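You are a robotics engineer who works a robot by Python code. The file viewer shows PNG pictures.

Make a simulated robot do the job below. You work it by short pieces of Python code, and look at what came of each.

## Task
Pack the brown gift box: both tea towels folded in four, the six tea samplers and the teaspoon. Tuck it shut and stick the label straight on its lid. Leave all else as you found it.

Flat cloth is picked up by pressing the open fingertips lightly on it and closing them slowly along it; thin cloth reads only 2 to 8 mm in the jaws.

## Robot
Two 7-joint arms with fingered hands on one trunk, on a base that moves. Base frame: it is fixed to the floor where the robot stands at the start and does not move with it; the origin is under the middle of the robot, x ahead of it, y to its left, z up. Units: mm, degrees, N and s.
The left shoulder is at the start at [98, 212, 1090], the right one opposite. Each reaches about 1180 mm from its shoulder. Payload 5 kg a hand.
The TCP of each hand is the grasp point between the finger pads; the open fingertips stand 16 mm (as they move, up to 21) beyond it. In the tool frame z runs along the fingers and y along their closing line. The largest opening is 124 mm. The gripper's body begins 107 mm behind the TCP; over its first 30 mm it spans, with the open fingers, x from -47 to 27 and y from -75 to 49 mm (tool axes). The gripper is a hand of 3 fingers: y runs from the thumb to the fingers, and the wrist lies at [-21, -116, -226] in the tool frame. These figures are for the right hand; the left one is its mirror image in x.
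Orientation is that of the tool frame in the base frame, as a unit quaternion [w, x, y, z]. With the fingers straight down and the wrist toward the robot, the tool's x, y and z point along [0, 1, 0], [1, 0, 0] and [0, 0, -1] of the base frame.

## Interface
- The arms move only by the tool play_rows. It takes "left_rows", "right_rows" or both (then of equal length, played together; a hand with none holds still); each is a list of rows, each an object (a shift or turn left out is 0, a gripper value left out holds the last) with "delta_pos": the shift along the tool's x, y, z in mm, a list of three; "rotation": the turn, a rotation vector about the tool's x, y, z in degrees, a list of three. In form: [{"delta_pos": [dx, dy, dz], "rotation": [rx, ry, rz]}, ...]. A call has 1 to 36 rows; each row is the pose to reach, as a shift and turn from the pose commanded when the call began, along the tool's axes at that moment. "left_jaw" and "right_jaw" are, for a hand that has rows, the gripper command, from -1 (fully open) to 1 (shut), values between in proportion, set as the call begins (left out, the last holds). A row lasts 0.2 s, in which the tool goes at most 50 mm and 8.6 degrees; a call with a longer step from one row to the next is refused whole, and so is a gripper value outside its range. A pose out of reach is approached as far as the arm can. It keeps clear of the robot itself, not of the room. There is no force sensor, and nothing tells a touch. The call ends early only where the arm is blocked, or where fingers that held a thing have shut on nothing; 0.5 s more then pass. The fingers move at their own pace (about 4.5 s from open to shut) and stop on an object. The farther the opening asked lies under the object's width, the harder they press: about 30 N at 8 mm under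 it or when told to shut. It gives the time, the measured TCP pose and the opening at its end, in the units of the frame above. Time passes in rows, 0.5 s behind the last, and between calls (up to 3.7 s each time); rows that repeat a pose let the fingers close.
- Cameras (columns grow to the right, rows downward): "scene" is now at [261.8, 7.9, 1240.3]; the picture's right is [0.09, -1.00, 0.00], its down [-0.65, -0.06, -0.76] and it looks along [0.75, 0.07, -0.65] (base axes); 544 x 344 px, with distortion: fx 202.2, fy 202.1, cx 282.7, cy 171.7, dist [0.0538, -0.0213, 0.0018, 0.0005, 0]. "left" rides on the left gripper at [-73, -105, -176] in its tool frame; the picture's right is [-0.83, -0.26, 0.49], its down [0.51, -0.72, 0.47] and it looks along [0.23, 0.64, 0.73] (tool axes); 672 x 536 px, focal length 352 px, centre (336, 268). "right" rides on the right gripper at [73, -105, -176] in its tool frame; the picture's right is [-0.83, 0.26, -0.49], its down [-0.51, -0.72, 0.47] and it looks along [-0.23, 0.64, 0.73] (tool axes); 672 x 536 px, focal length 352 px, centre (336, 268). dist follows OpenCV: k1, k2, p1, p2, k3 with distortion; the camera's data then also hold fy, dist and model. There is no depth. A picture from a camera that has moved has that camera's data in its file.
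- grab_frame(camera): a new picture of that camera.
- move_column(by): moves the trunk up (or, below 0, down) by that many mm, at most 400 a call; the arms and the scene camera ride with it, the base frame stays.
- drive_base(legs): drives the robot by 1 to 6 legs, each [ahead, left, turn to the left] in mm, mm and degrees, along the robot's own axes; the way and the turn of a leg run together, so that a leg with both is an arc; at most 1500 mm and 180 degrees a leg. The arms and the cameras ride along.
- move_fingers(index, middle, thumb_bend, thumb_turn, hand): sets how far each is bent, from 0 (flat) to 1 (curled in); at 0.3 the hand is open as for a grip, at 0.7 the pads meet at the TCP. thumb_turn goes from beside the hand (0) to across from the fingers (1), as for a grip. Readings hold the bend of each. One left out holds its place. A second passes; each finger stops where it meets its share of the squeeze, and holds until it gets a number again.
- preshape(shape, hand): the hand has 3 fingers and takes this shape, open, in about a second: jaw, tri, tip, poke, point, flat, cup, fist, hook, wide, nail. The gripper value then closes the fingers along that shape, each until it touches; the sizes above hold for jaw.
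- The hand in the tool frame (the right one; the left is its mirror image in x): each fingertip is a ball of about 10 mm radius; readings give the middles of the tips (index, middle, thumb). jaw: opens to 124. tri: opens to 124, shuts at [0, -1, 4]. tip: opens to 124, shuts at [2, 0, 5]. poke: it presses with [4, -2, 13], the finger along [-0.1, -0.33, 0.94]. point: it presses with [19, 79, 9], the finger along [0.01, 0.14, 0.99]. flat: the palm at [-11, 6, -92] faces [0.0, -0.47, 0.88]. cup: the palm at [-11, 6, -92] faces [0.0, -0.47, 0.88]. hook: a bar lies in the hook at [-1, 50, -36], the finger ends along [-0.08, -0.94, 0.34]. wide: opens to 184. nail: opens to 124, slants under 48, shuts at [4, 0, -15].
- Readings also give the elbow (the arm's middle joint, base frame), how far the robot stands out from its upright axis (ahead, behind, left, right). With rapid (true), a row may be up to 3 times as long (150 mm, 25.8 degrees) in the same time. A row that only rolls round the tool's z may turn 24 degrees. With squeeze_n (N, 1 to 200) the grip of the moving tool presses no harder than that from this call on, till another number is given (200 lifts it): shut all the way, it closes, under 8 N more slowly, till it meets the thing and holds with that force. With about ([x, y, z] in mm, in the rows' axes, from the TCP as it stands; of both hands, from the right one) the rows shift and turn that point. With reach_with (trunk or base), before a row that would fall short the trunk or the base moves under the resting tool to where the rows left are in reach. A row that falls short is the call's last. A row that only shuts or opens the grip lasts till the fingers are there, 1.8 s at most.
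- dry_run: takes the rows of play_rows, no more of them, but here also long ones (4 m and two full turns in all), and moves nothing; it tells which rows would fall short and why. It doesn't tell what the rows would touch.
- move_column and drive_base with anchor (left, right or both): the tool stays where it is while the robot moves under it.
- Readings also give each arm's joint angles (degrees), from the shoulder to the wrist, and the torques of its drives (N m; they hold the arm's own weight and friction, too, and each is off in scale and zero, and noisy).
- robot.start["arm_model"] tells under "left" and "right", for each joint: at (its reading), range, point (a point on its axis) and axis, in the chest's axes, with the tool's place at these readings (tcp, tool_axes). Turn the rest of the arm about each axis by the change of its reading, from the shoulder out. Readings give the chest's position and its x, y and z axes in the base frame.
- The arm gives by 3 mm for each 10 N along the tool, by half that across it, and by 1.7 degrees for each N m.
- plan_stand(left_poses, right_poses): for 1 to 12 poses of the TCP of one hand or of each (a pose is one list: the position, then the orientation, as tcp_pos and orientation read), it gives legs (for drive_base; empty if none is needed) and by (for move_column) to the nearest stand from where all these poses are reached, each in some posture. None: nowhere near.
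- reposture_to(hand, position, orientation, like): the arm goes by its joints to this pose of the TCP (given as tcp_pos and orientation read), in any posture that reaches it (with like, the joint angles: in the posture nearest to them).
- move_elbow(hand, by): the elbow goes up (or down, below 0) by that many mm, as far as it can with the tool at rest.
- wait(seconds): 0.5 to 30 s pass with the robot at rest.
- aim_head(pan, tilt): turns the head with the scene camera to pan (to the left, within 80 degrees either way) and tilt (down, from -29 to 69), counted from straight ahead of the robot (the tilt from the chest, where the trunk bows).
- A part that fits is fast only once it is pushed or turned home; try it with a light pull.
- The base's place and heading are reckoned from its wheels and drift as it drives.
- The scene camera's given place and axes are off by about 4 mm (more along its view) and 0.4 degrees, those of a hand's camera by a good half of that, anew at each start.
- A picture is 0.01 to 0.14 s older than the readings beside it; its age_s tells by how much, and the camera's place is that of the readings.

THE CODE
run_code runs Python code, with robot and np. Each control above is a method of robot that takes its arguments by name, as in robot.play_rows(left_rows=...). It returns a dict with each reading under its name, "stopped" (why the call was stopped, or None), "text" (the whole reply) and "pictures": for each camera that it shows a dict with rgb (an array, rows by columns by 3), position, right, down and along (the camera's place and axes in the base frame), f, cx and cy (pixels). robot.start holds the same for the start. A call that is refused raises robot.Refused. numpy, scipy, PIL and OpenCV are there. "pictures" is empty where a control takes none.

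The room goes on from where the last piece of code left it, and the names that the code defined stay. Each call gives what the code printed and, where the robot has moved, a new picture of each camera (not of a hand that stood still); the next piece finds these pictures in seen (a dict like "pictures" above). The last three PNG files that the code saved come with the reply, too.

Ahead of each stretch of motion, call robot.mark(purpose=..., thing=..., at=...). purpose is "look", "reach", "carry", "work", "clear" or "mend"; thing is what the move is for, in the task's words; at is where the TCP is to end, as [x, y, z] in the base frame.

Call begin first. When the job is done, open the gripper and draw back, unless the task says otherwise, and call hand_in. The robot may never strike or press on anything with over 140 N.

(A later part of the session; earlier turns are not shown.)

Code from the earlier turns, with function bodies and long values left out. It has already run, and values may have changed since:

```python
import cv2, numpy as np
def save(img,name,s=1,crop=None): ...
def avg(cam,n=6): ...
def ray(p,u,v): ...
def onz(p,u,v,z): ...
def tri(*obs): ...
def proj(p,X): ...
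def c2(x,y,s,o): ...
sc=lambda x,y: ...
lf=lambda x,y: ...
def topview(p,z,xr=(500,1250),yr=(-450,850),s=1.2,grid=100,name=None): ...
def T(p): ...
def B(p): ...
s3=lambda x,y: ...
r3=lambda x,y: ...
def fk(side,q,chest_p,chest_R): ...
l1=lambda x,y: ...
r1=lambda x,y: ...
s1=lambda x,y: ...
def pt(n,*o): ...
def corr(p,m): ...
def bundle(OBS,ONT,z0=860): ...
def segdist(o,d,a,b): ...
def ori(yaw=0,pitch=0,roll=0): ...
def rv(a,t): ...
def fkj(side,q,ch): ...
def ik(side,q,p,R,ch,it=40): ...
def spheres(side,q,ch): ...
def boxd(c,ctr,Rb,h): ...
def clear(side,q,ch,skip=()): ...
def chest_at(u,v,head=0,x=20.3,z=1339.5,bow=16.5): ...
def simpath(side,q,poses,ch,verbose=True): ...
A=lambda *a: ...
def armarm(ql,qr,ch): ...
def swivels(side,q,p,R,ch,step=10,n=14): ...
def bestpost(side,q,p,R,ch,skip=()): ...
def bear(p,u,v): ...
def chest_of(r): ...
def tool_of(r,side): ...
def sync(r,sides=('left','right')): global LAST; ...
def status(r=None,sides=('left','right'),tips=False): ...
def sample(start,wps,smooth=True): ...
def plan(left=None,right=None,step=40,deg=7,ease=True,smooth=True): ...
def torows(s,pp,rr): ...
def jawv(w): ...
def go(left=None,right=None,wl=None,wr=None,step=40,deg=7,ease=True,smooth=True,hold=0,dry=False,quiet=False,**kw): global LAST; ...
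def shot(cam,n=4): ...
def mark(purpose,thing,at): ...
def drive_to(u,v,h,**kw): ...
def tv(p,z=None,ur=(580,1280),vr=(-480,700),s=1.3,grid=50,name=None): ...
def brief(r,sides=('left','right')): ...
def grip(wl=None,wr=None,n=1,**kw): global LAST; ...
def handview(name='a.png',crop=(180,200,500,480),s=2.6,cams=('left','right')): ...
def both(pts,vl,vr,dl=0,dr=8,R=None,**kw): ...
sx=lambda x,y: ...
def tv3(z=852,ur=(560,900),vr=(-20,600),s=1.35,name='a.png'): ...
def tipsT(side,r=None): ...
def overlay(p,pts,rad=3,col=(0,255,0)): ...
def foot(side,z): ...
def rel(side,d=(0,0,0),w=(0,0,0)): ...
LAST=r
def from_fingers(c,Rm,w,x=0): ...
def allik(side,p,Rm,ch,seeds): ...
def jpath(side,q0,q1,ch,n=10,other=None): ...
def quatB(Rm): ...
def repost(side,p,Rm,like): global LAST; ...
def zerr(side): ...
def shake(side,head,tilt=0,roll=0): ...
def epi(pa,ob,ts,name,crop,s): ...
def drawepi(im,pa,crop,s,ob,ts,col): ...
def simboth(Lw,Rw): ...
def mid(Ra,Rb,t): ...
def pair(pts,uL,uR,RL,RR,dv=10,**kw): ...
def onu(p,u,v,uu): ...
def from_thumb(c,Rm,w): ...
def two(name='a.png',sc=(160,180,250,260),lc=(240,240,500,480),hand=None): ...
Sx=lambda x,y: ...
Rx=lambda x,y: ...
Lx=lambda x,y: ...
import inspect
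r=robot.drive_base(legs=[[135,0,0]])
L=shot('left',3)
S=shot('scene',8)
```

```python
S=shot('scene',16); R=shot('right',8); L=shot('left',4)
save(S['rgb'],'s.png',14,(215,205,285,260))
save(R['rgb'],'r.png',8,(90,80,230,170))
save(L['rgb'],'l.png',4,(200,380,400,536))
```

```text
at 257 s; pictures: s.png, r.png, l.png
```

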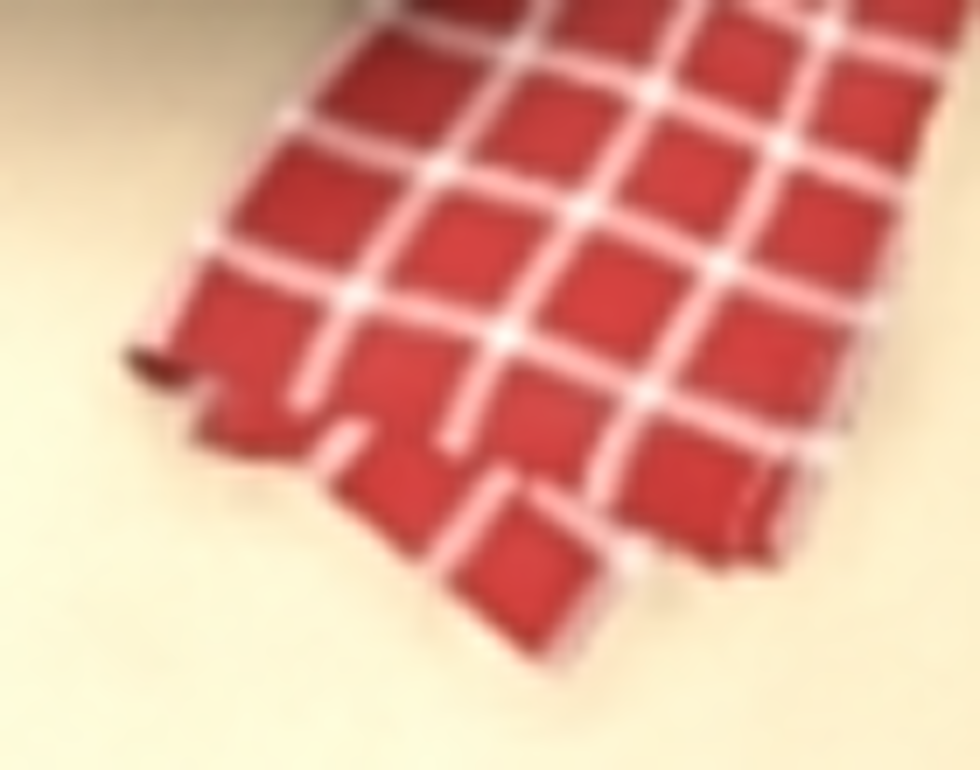

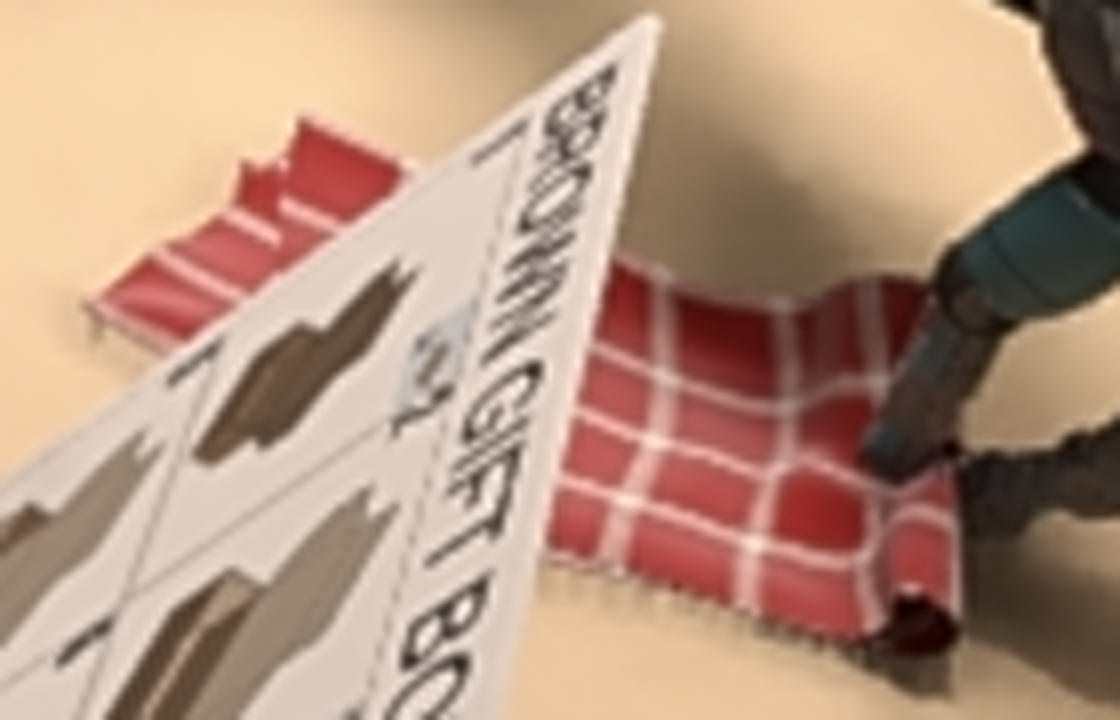

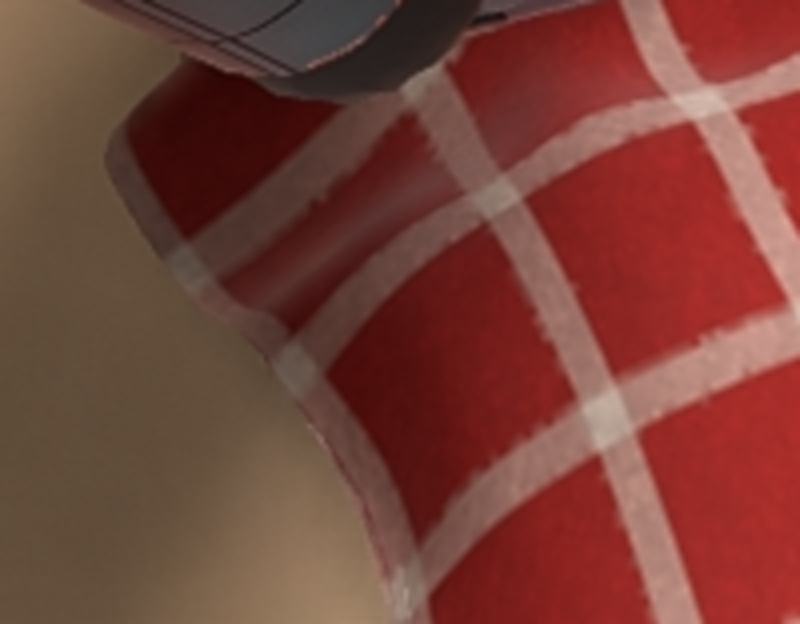

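```python
qL=np.array(LAST['left_joint angles'])
q=simpath('left',qL,[(A(880,213,980),ori(0,-25)),(A(850,205,1120),ori(-5,-25))],chest_of(LAST))
chb=chest_at(162,-62,9)
Lw8=[(A(600,225,1112),ori(2,-28)),(A(555,245,1030),ori(10,-32)),(A(553,250,905),ori(12,-35)),(A(590,222,880),ori(10,-35)),(A(632,192,876),ori(3,-35)),(A(665,190,876),ori(0,-35))]
simpath('left',q,[(A(717,184,1120),ori(-5,-25))]+Lw8,chb)
```

```text
left [880. 213. 980.] err 0 q [ 111.   47. -109.  111.   77.  -68.   57.] elb [ 592.  557. 1353.] {'fence': (83, 'elbow'), 'disp': (110, 'knuckle'), 'table': (164, 'knuckle')}
left [ 850.  205. 1120.] err 0 q [ 122.   50. -104.  116.   88.  -77.   52.] elb [ 564.  569. 1414.] {'fence': (71, 'elbow'), 'flaps': (232, 'knuckle'), 'disp': (247, 'knuckle')}
left [ 717.  184. 1120.] err 0 q [ 122.   51. -104.  117.   88.  -77.   52.] elb [ 430.  548. 1413.] {'fence': (92, 'elbow'), 'sign': (210, 'knuckle'), 'table': (304, 'knuckle')}
left [ 600.  225. 1112.] err 0 q [ 124.   64. -105.  131.   88.  -81.   60.] elb [ 335.  598. 1398.] {'fence': (42, 'elbow'), 'sign': (279, 'knuckle'), 'table': (293, 'knuckle')}
left [ 555.  245. 1030.] err 0 q [ 118.   68. -111.  134.   81.  -78.   68.] elb [ 303.  613. 1363.] {'fence': (27, 'elbow'), 'table': (207, 'knuckle'), 'sign': (298, 'cam')}
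left [553. 250. 905.] err 0 q [ 107.   65. -117.  128.   71.  -69.   70.] elb [ 331.  604. 1321.] {'fence': (36, 'elbow'), 'table': (78, 'knuckle'), 'sign': (255, 'cam')}
left [590. 222. 880.] err 0 q [ 105.   58. -117.  123.   71.  -67.   70.] elb [ 386.  580. 1310.] {'table': (53, 'knuckle'), 'fence': (60, 'elbow'), 'sign': (207, 'cam')}
left [632. 192. 876.] err 0 q [ 105.   51. -115.  117.   74.  -66.   64.] elb [ 438.  549. 1308.] {'table': (49, 'knuckle'), 'fence': (91, 'elbow'), 'sign': (163, 'cam')}
left [665. 190. 876.] err 0 q [ 105.   48. -115.  112.   77.  -66.   59.] elb [ 457.  535. 1309.] {'table': (50, 'knuckle'), 'fence': (105, 'elbow'), 'sign': (149, 'cam')}
at 257 s; pictures: none, as the robot has not moved
```

```python
mark("mend","red tea towel",(665,178,876))
r=go(left=[(A(870,212,970),ori(0,-25)),(A(835,205,1120),ori(-3,-25))],quiet=True)
r=robot.drive_base(legs=[[-135,0,0]]); sync(r)
Lw8=[(A(600,215,1112),ori(2,-28)),(A(555,235,1030),ori(10,-32)),(A(553,238,905),ori(12,-35)),(A(590,210,880),ori(10,-35)),(A(628,180,876),ori(3,-35)),(A(650,180,876),ori(0,-35))]
r=go(left=Lw8,step=34)
brief(r,['left'])
L=shot('left',3); S=shot('scene',8)
save(L['rgb'],'l.png',2,(160,200,672,536))
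save(S['rgb'],'s.png',9,(205,185,305,275))
```

```text
t 264.9 stopped None base [168.3, -23.2, 20.7] chest [ 181.3  -56.8 1339.8]
left tcp [650.2 180.  875.5] err [ 0.2 -0.  -0.5] [-0.  -0.1  0.3] w 0.0 elb [ 455.3  537.  1304.1] q [ 104.   47. -114.  114.   75.  -66.   62.] {'fence': (103, 'elbow'), 'sign': (146, 'cam'), 'disp': (272, 'knuckle')}
left cmd [650. 180. 876.] err [ 0.2 -0.  -0.5] [-0.  -0.1  0.3] w 0.0 [[-6.0, 6.7, 4.7], [12.0, 4.7, 6.2], [-0.6, -11.9, 4.2]] [32.12, 0.7, 15.79, 1.63, -0.44, -0.25, -0.07]
at 266 s; pictures: scene, right, left, l.png, s.png
```

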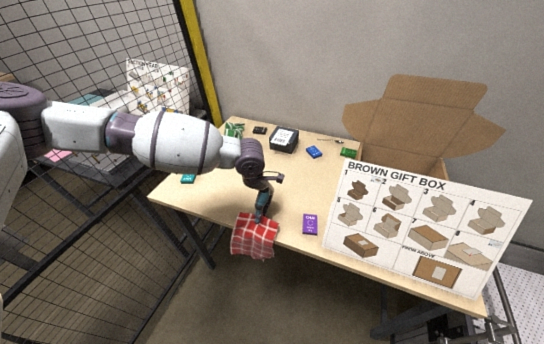

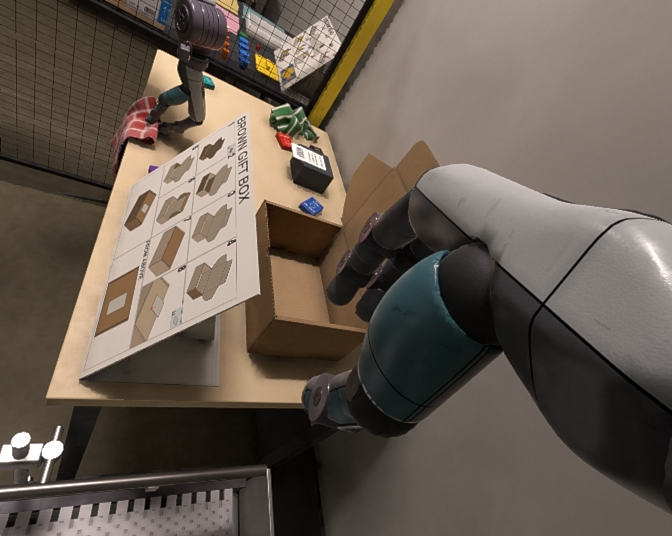

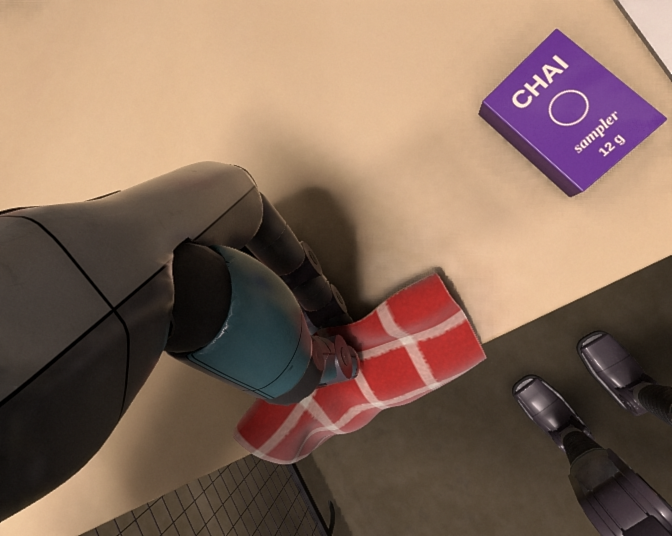

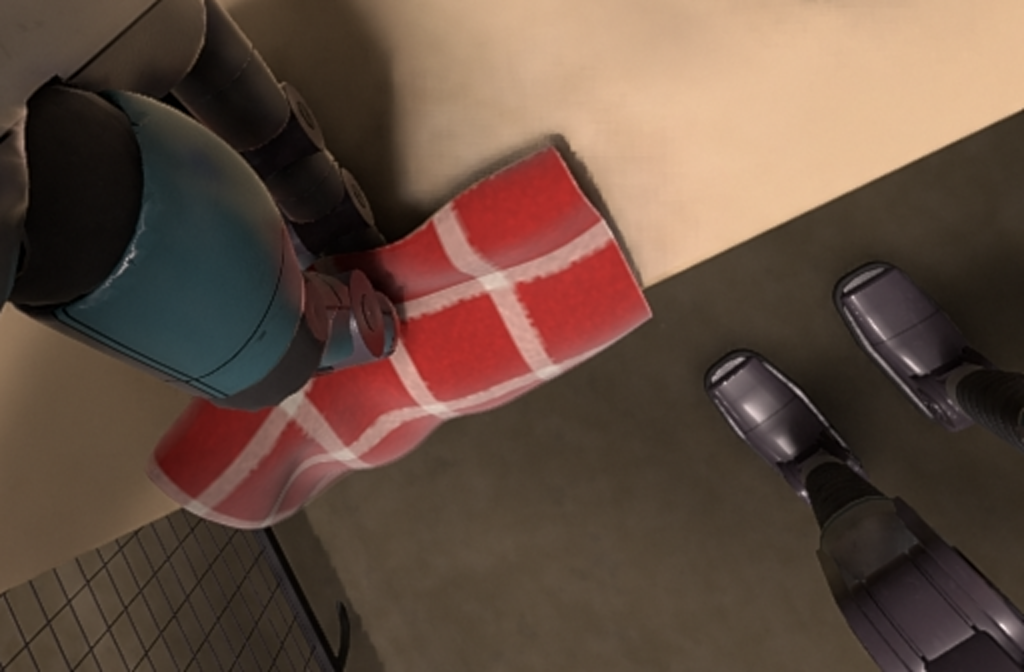

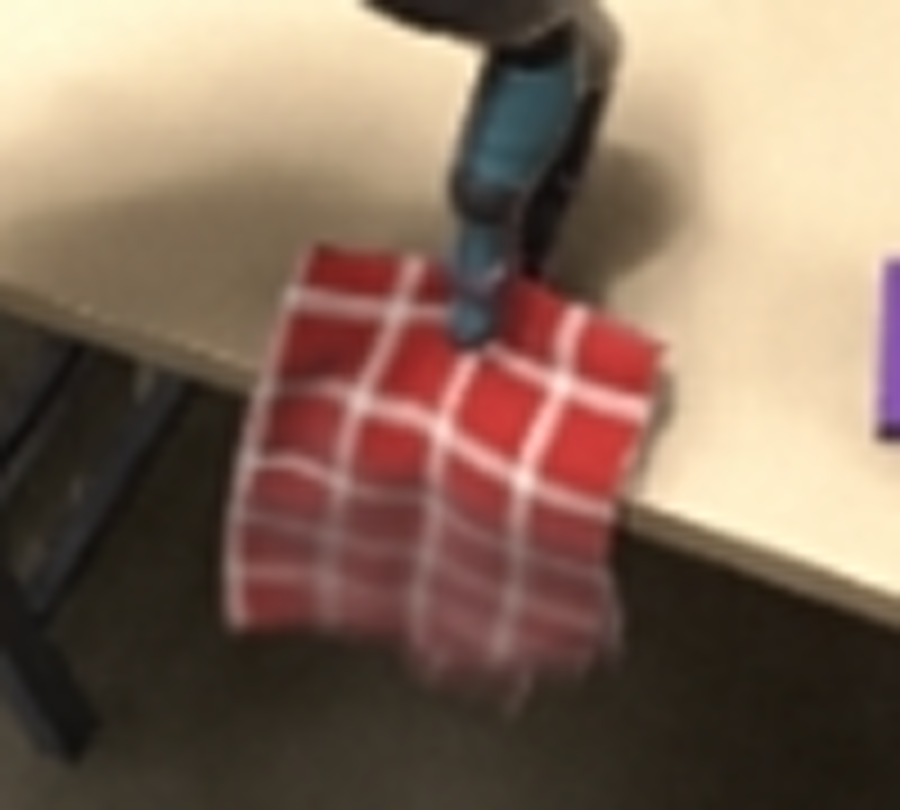

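```python
R=shot('right',10)
save(R['rgb'],'r.png',10,(95,80,195,180))
S=shot('scene',16)
im=S['rgb'].astype(float); im=255*(im/255)**0.6
save(im.astype(np.uint8),'s.png',14,(222,225,287,272))
```

```text
at 266 s; pictures: r.png, s.png
```

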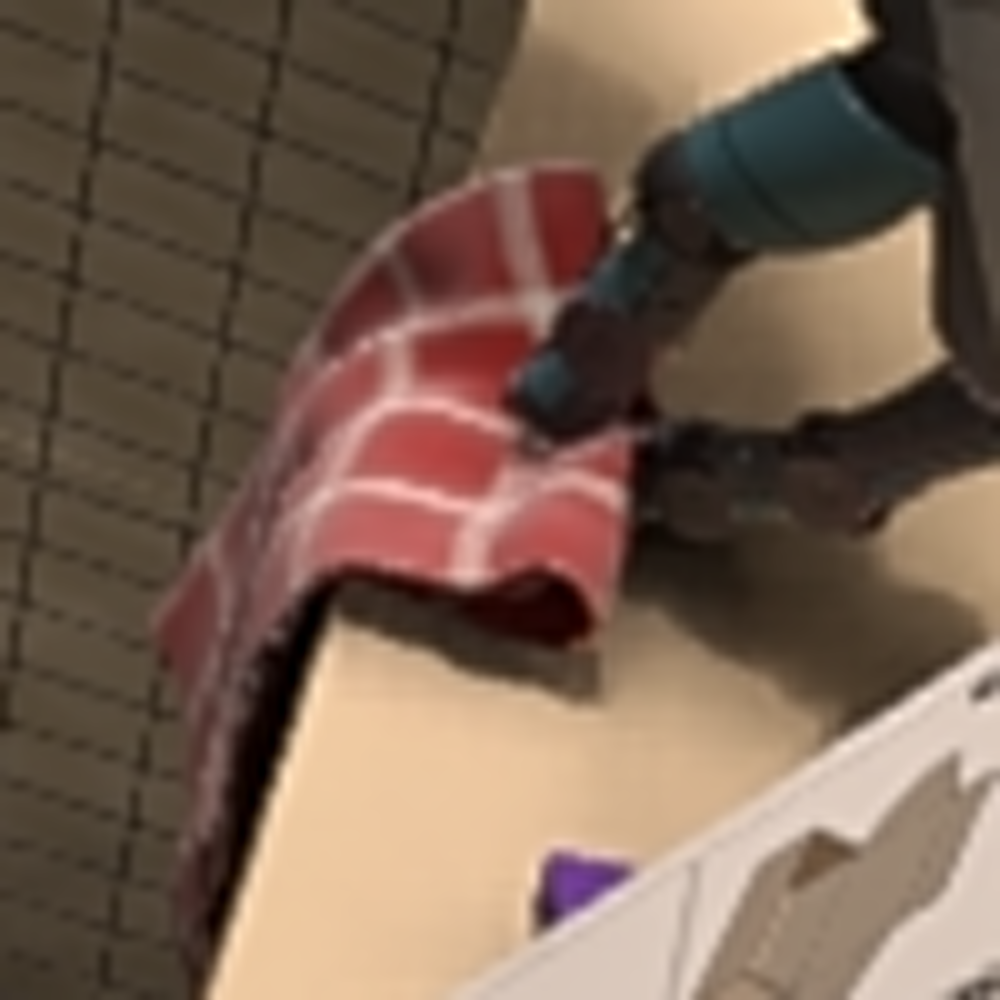

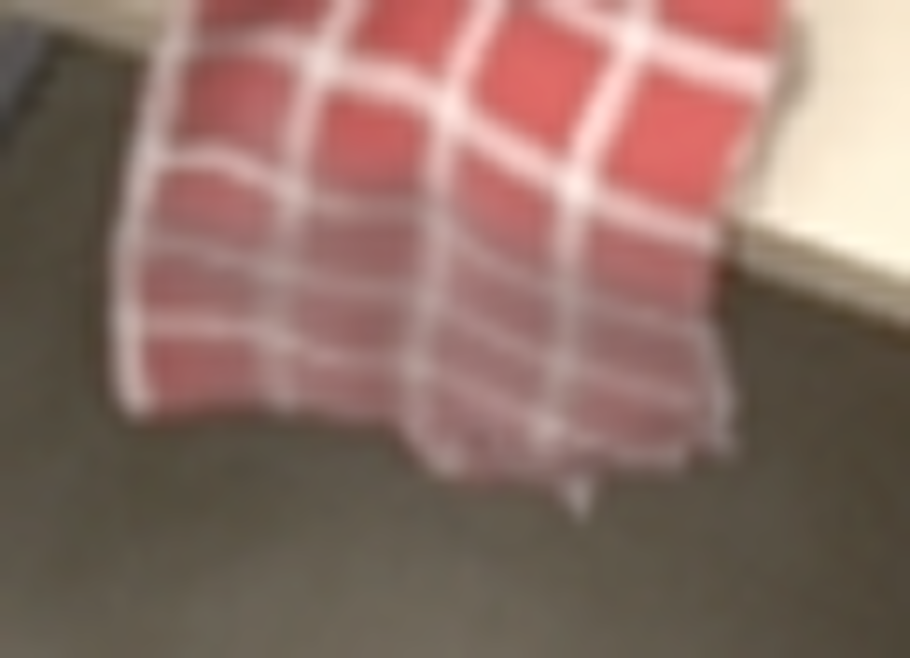

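```python
qL=np.array(LAST['left_joint angles']); ch=chest_of(LAST)
for yaw in (0,-12,-25):
    print('yaw',yaw)
    W=[(A(766,180,876),ori(0,-35)),(A(755,180,935),ori(0,-25)),(A(640,195,960),ori(yaw/2,15)),(A(545,200,905),ori(yaw,55)),(A(535,200,850),ori(yaw,82)),(A(590,195,850),ori(yaw,85))]
    simpath('left',qL,W,ch)
    print(go(left=W,dry=True,step=48,deg=8.4,ease=False)['text'])
```

```text
yaw 0
left [766. 180. 876.] err 0 q [ 103.   39. -111.   96.   83.  -66.   50.] elb [ 510.  488. 1300.] {'table': (49, 'knuckle'), 'sign': (125, 'cam'), 'fence': (152, 'elbow')}
left [755. 180. 935.] err 0 q [ 108.   45. -111.  108.   74.  -65.   59.] elb [ 476.  522. 1334.] {'fence': (118, 'elbow'), 'table': (119, 'knuckle'), 'sign': (134, 'cam')}
left [640. 195. 960.] err 23 q [  99.   65. -115.  140.    8.  -63.   92.] elb [ 323.  606. 1289.] {'fence': (34, 'elbow'), 'table': (147, 'thumb'), 'sign': (229, 'knuckle')}
left [545. 200. 905.] err 0 q [  67.   65. -125.  135.  -74.  -88.  117.] elb [ 259.  597. 1172.] {'fence': (43, 'elbow'), 'table': (137, 'knuckle'), 'sign': (278, 'knuckle')}
left [535. 200. 850.] err 0 q [  56.   52. -124.  110.  -97. -109.  126.] elb [ 294.  539. 1076.] {'fence': (101, 'elbow'), 'table': (123, 'knuckle'), 'sign': (277, 'knuckle')}
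left [590. 195. 850.] err 0 q [  58.   49. -121.  106.  -95. -108.  128.] elb [ 321.  525. 1070.] {'table': (71, 'knuckle'), 'fence': (115, 'elbow'), 'sign': (245, 'knuckle')}
28 rows: left hand would fall short: row 14, 15, 16, 17, 18, 19, 20, 21, 22 (row 14: joint 4 at its end (1 is at the shoulder); short by 3.0 mm and 1.0 degrees; another posture of the arm reaches the last pose; with reach_with the robot looks for a place from which the rows are in reach)
left fingertips at the last pose, as now bent (base frame): [[546.0, 304.0, 857.0], [543.0, 322.0, 855.0], [542.0, 309.0, 838.0]]
left hand would fall short: row 14, 15, 16, 17, 18, 19, 20, 21, 22 (row 14: joint 4 at its end (1 is at the shoulder); short by 3.0 mm and 1.0 degrees; another posture of the arm reaches the last pose; with reach_with the robot looks for a place from which the rows are in reach)
left fingertips at the last pose, as now bent (base frame): [[546.0, 304.0, 857.0], [543.0, 322.0, 855.0], [542.0, 309.0, 838.0]]
yaw -12
left [766. 180. 876.] err 0 q [ 103.   39. -111.   96.   83.  -66.   50.] elb [ 510.  488. 1300.] {'table': (49, 'knuckle'), 'sign': (125, 'cam'), 'fence': (152, 'elbow')}
left [755. 180. 935.] err 0 q [ 108.   45. -111.  108.   74.  -65.   59.] elb [ 476.  522. 1334.] {'fence': (118, 'elbow'), 'table': (119, 'knuckle'), 'sign': (134, 'cam')}
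left [640. 195. 960.] err 0 q [  98.   68. -114.  142.    7.  -59.   87.] elb [ 296.  615. 1288.] {'fence': (25, 'elbow'), 'table': (160, 'thumb'), 'sign': (230, 'knuckle')}
left [545. 200. 905.] err 0 q [  64.   73. -119.  133.  -83.  -70.  126.] elb [ 208.  615. 1204.] {'fence': (25, 'elbow'), 'table': (136, 'knuckle'), 'sign': (287, 'knuckle')}
left [535. 200. 850.] err 0 q [  54.   57. -118.  109. -106.  -98.  136.] elb [ 260.  562. 1098.] {'fence': (78, 'elbow'), 'table': (120, 'knuckle'), 'sign': (289, 'knuckle')}
left [590. 195. 850.] err 0 q [  56.   54. -115.  104. -103.  -97.  139.] elb [ 288.  548. 1087.] {'table': (68, 'knuckle'), 'fence': (92, 'elbow'), 'sign': (260, 'knuckle')}
29 rows: left hand would fall short: row 16, 17, 18, 19 (row 16: joint 4 at its end (1 is at the shoulder); short by 17.0 mm and 5.0 degrees; another posture of the arm reaches the last pose; with reach_with the robot looks for a place from which the rows are in reach)
left fingertips at the last pose, as now bent (base frame): [[545.0, 303.0, 857.0], [546.0, 321.0, 855.0], [542.0, 309.0, 838.0]]
left hand would fall short: row 16, 17, 18, 19 (row 16: joint 4 at its end (1 is at the shoulder); short by 17.0 mm and 5.0 degrees; another posture of the arm reaches the last pose; with reach_with the robot looks for a place from which the rows are in reach)
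left fingertips at the last pose, as now bent (base frame): [[545.0, 303.0, 857.0], [546.0, 321.0, 855.0], [542.0, 309.0, 838.0]]
yaw -25
left [766. 180. 876.] err 0 q [ 103.   39. -111.   96.   83.  -66.   50.] elb [ 510.  488. 1300.] {'table': (49, 'knuckle'), 'sign': (125, 'cam'), 'fence': (152, 'elbow')}
left [755. 180. 935.] err 0 q [ 108.   45. -111.  108.   74.  -65.   59.] elb [ 476.  522. 1334.] {'fence': (118, 'elbow'), 'table': (119, 'knuckle'), 'sign': (134, 'cam')}
left [640. 195. 960.] err 0 q [  97.   71. -113.  141.    9.  -51.   81.] elb [ 276.  620. 1291.] {'fence': (20, 'elbow'), 'table': (159, 'thumb'), 'sign': (230, 'knuckle')}
left [545. 200. 905.] err 0 q [  65.   78. -115.  129.  -96.  -55.  140.] elb [ 181.  624. 1233.] {'fence': (16, 'elbow'), 'table': (133, 'knuckle'), 'sign': (294, 'knuckle')}
left [535. 200. 850.] err 0 q [  54.   61. -115.  106. -115.  -90.  149.] elb [ 246.  577. 1119.] {'fence': (63, 'elbow'), 'table': (114, 'knuckle'), 'sign': (300, 'knuckle')}
left [590. 195. 850.] err 0 q [  56.   57. -113.  101. -113.  -90.  152.] elb [ 276.  562. 1104.] {'table': (61, 'knuckle'), 'fence': (78, 'elbow'), 'sign': (273, 'knuckle')}
29 rows: every row is in reach
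every row is in reach
left fingertips at the last pose, as now bent (base frame): [[544.0, 302.0, 857.0], [549.0, 319.0, 855.0], [542.0, 308.0, 838.0]]
at 266 s; pictures: scene
```

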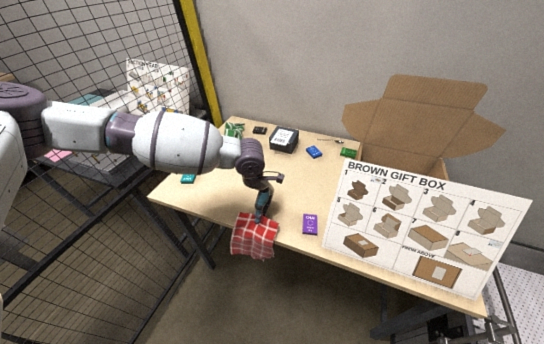

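```python
mark("mend","red tea towel",(764,180,876))
r=go(left=[(A(764,180,876),ori(0,-35))],step=28)
S=shot('scene',12); R=shot('right',8)
save(S['rgb'],'s.png',11,(215,195,300,262))
tv(S,852,(520,850),(50,330),3,50,'tvs.png')
save(R['rgb'],'r.png',8,(100,80,220,180))
```

```text
t 268.1 stopped None base [168.3, -23.2, 20.7] chest [ 181.7  -57.  1339.3]
left tcp [764.5 180.5 876.1] err [0.5 0.5 0.1] [ 0.1 -0.3  0.1] w 0.0 elb [ 509.   489.3 1300.1] q [ 104.   39. -111.   97.   83.  -66.   51.] {'sign': (125, 'cam'), 'fence': (151, 'elbow'), 'disp': (157, 'knuckle')}
at 269 s; pictures: scene, left, s.png, tvs.png, r.png
```

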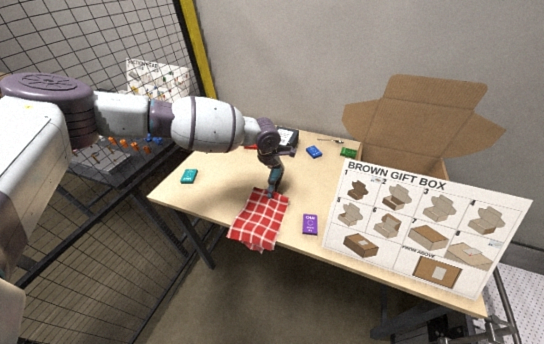

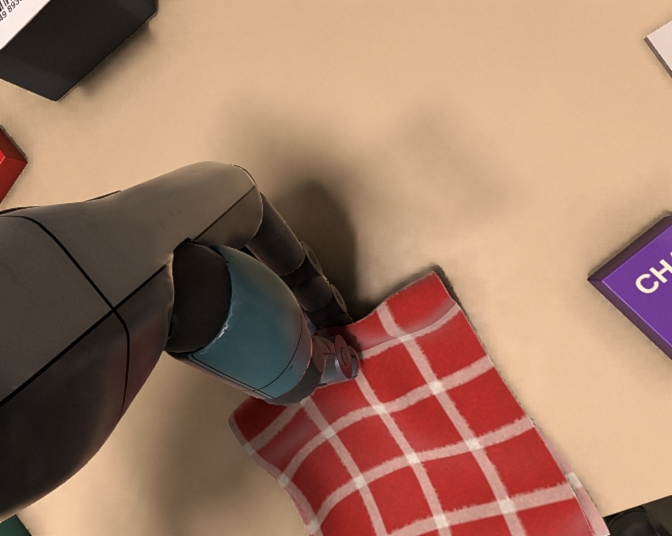

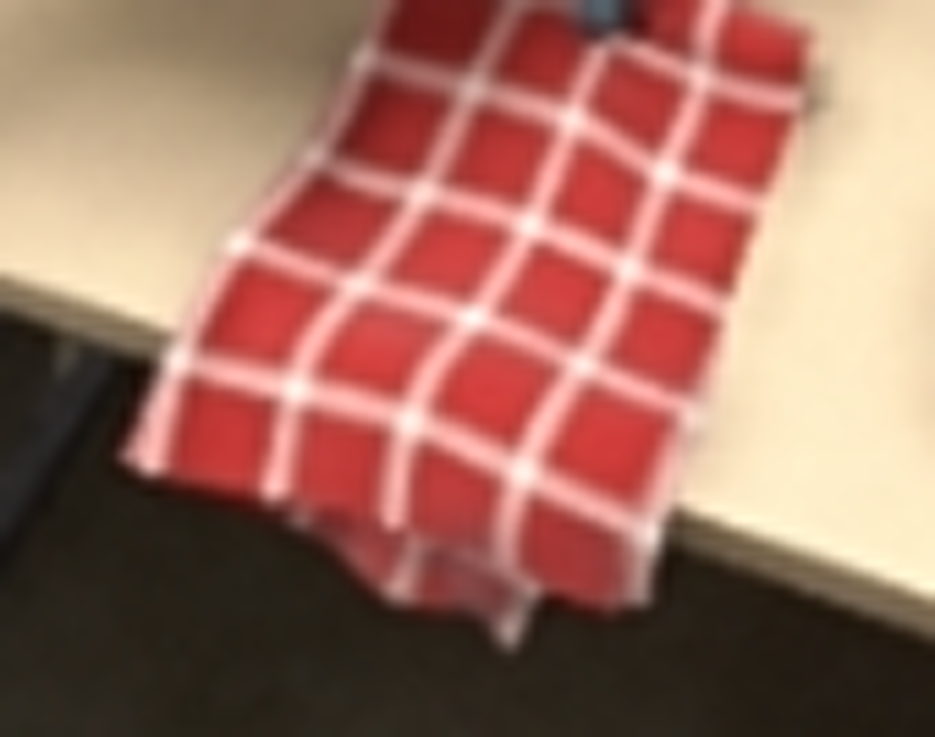

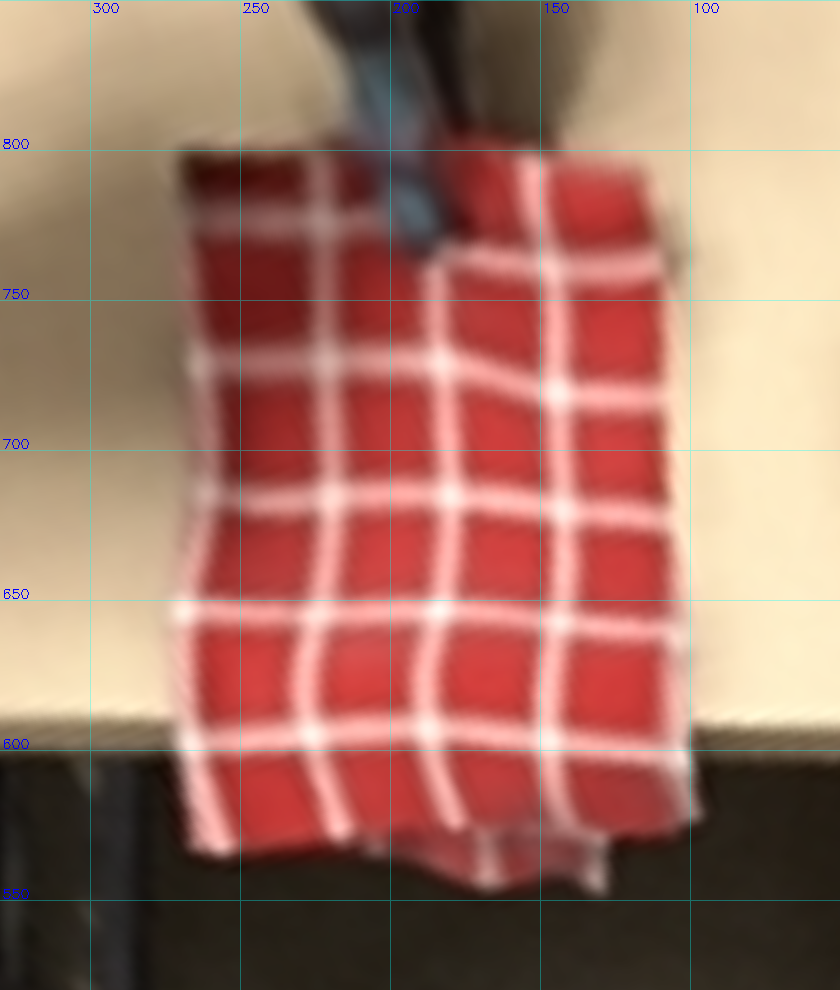

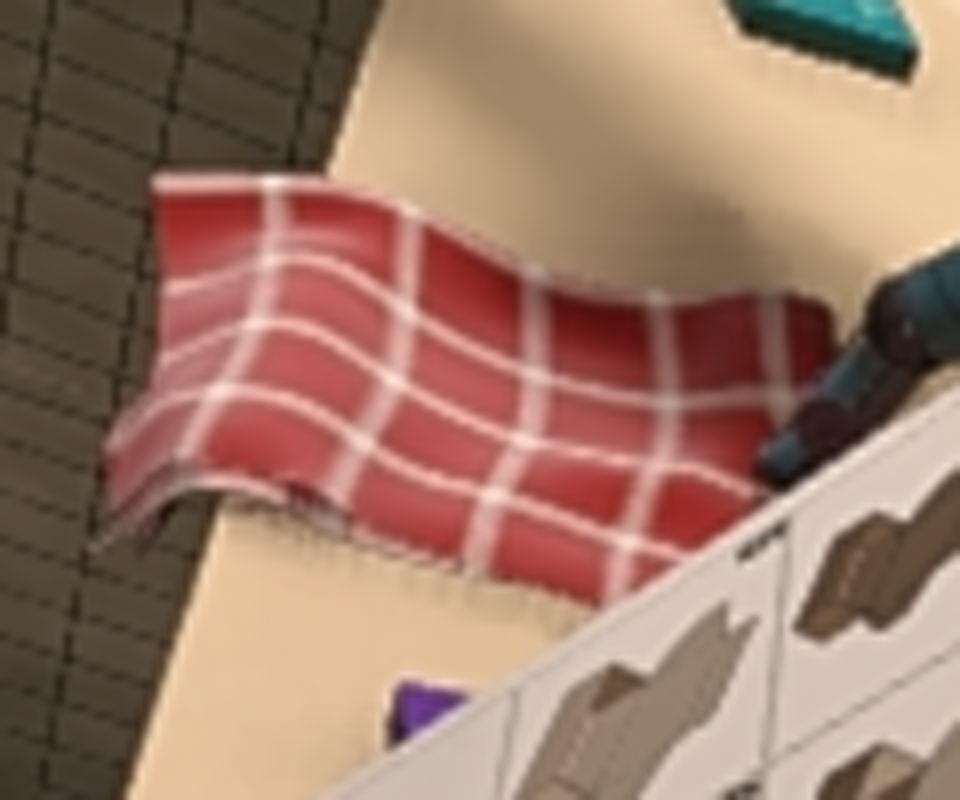

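```python
qL=np.array(LAST['left_joint angles']); ch=chest_of(LAST)
W=[(A(768,180,915),ori(0,-28)),(A(765,185,965),ori(-3,10)),(A(690,190,945),ori(-5,52)),(A(570,195,905),ori(-5,74)),(A(535,195,858),ori(-4,80))]
simpath('left',qL,W,ch)
print(go(left=W,dry=True)['text'])
```

```text
left [768. 180. 915.] err 0 q [ 107.   42. -111.  103.   77.  -65.   56.] elb [ 491.  508. 1323.] {'table': (96, 'knuckle'), 'sign': (127, 'cam'), 'fence': (132, 'elbow')}
left [765. 185. 965.] err 0 q [ 103.   56. -110.  126.   25.  -57.   83.] elb [ 396.  575. 1305.] {'fence': (65, 'elbow'), 'table': (167, 'thumb'), 'sign': (189, 'cam')}
left [690. 190. 945.] err 0 q [  75.   64. -111.  131.  -56.  -68.  116.] elb [ 294.  597. 1197.] {'fence': (43, 'elbow'), 'table': (84, 'thumb'), 'sign': (226, 'knuckle')}
left [570. 195. 905.] err 0 q [  59.   61. -117.  122.  -93.  -91.  126.] elb [ 261.  579. 1131.] {'fence': (61, 'elbow'), 'table': (111, 'thumb'), 'sign': (270, 'knuckle')}
left [535. 195. 858.] err 0 q [  53.   56. -118.  113. -100. -101.  128.] elb [ 264.  555. 1087.] {'fence': (85, 'elbow'), 'table': (124, 'knuckle'), 'sign': (278, 'knuckle')}
19 rows: every row is in reach
every row is in reach
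left fingertips at the last pose, as now bent (base frame): [[492.0, 293.0, 864.0], [491.0, 311.0, 862.0], [487.0, 298.0, 846.0]]
at 269 s; pictures: scene
```

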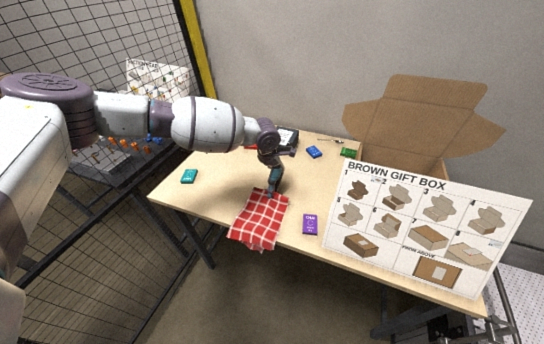

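```python
mark("clear","red tea towel",(768,180,915))
r=go(left=[(A(764,180,882),ori(0,-35))],wl=26,hold=3,quiet=True)
mark("mend","red tea towel",(535,195,858))
r=go(left=W,wl=38)
L=shot('left',4); S=shot('scene',8)
save(L['rgb'],'l.png',3,(220,200,560,450))
save(S['rgb'],'s.png',8,(200,175,310,265))
```

```text
t 274.5 stopped None base [168.3, -23.2, 20.7] chest [ 181.   -56.9 1340.6]
left tcp [534.9 195.1 858. ] err [-0.1  0.1  0. ] [-0.2 -0.1  0.2] w 38.1 elb [ 250.   555.4 1083.1] q [  50.   57. -114.  112. -101.  -99.  129.] {'fence': (85, 'elbow'), 'sign': (278, 'knuckle'), 'bfront': (488, 'knuckle')}
at 274 s; pictures: scene, left, l.png, s.png
```

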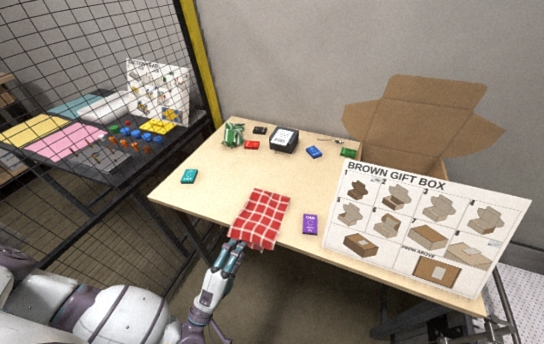

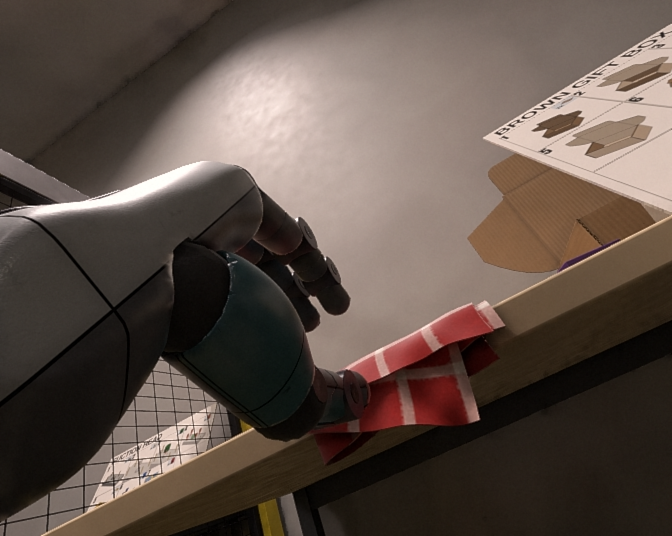

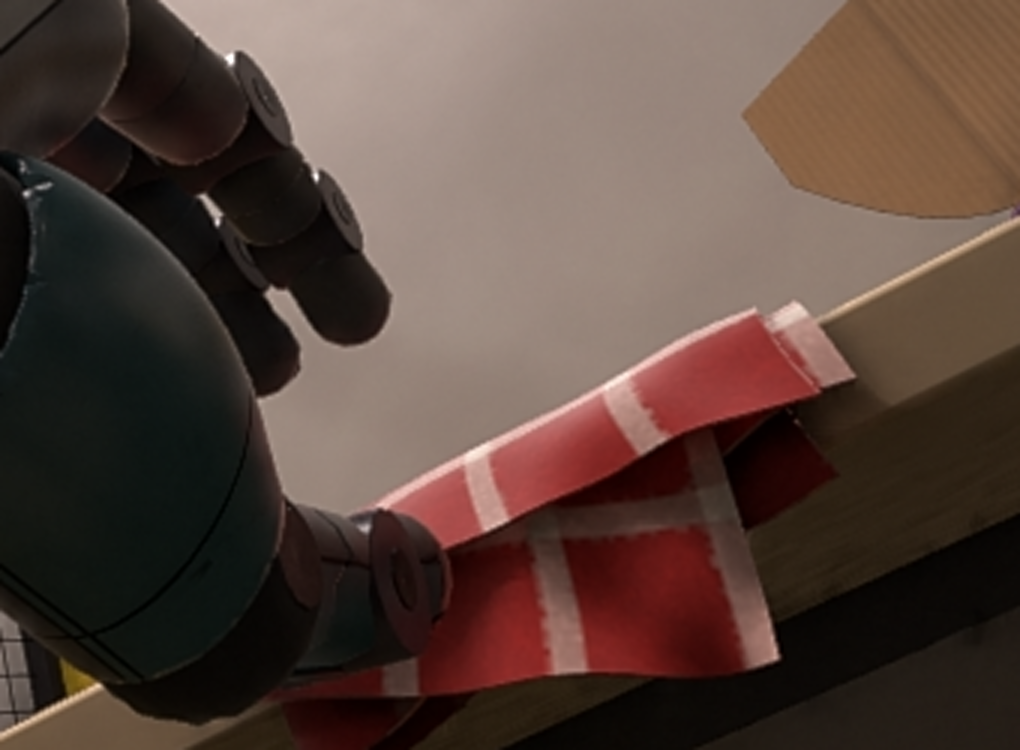

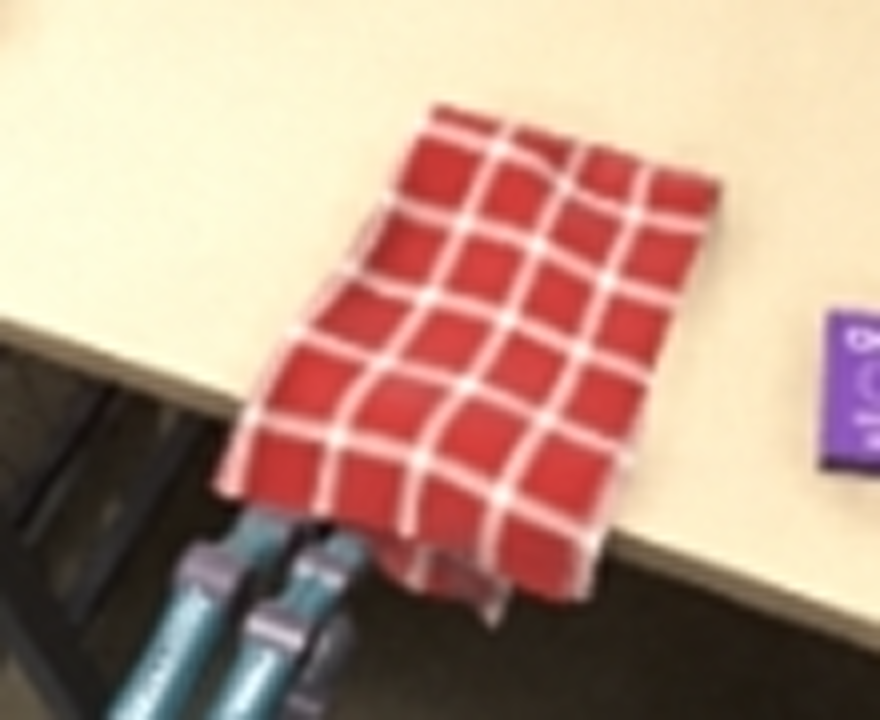

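```python
L=shot('left',8); S=shot('scene',12)
im=L['rgb'].astype(float); im=255*(im/255)**0.65
save(im.astype(np.uint8),'l.png',5,(290,285,520,480))
def l3(x,y): return (220+x/3-0.33,200+y/3-0.33)
def s8(x,y): return (200+x/8-0.44,175+y/8-0.44)
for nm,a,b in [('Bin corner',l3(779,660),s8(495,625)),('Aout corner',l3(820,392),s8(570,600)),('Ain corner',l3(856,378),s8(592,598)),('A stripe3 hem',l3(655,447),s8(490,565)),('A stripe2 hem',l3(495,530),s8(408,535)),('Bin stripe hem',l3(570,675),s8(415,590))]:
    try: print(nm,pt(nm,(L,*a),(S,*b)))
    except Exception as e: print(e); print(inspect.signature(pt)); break
for nm,a in [('Bout corner',l3(836,476)),('edge top',l3(900,282)),('edge bot',l3(900,405)),('Bfold',(328,464))]:
    print(nm,[np.round(onu(L,*a,u)) for u in (595,609)])
```

```text
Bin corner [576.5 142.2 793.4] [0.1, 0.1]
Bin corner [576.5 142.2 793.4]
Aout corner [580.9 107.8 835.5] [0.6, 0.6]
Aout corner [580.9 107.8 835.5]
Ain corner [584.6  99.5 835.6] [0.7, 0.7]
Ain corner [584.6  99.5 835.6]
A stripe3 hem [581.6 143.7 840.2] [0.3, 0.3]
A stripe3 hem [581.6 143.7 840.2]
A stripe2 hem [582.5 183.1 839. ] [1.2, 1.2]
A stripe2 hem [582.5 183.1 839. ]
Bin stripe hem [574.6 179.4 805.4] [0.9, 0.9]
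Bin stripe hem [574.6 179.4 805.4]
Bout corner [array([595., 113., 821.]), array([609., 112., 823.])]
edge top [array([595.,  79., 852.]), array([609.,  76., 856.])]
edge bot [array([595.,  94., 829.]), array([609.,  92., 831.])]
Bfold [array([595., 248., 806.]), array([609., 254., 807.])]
at 274 s; pictures: l.png
```

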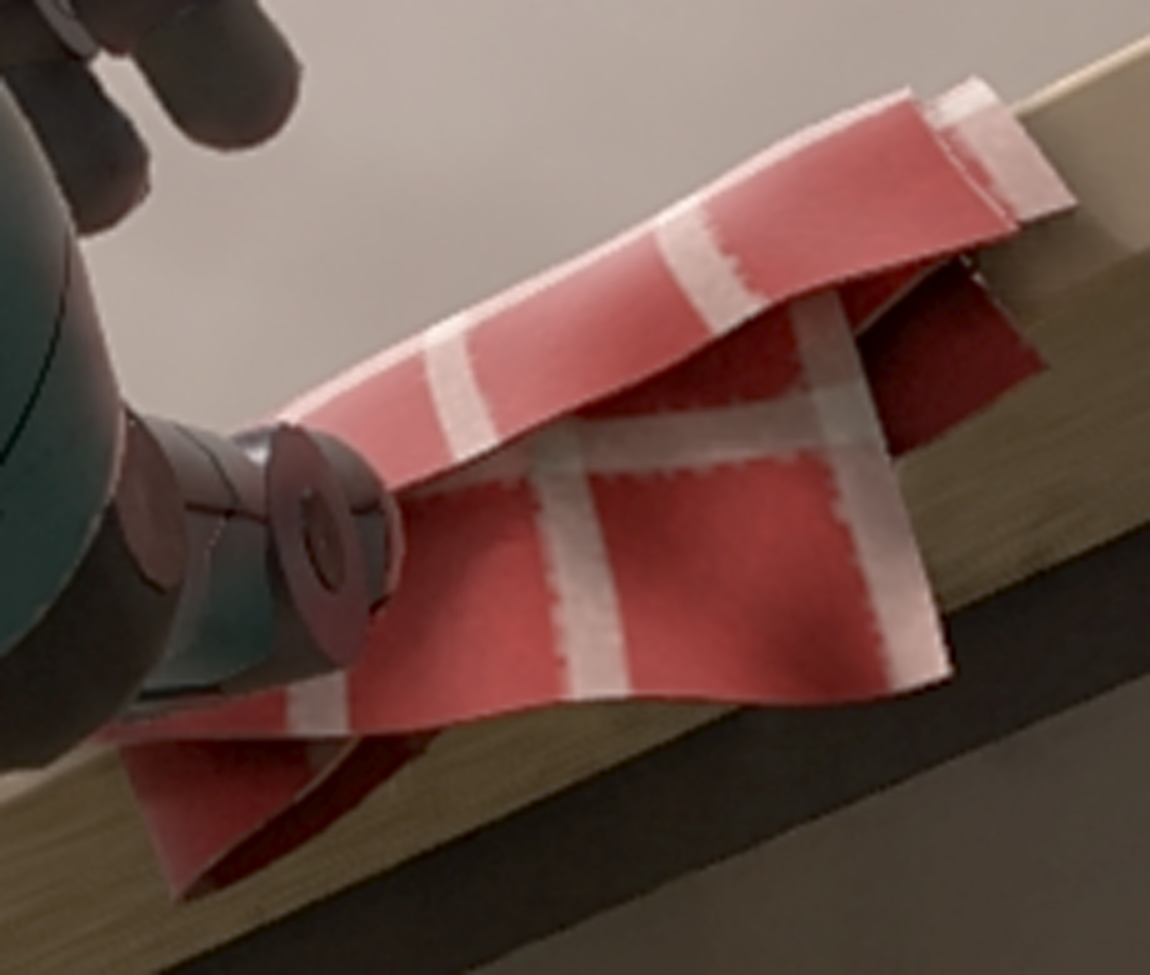

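```python
mark("reach","red tea towel",(592,183,856))
Rh=ori(-2,80)
W=[(A(566,185,853.5),Rh),(A(585,183,853.5),Rh),(A(588,183,867),Rh),(A(593,183,872),Rh)]
r=go(left=W,step=10,smooth=False,ease=False)
print(tipsT('left'))
L=shot('left',6); S=shot('scene',8)
im=L['rgb'].astype(float); im=255*(im/255)**0.7
save(im.astype(np.uint8),'l.png',4,(260,260,560,500))
save(S['rgb'],'s.png',8,(200,175,310,265))
```

```text
t 276.6 stopped None base [168.3, -23.2, 20.7] chest [ 181.1  -56.7 1340.4]
left tcp [593.3 182.9 872. ] err [ 0.3 -0.1  0. ] [ 0.3  0.1 -0.1] w 38.1 elb [ 275.4  546.  1079. ] q [  52.   54. -111.  112.  -96.  -96.  126.] {'fence': (94, 'elbow'), 'sign': (238, 'knuckle'), 'bfront': (432, 'knuckle')}
[[603.7 173.6 898.5]
 [603.9 198.7 900.3]
 [591.  183.3 842.5]]
at 277 s; pictures: scene, left, l.png, s.png
```

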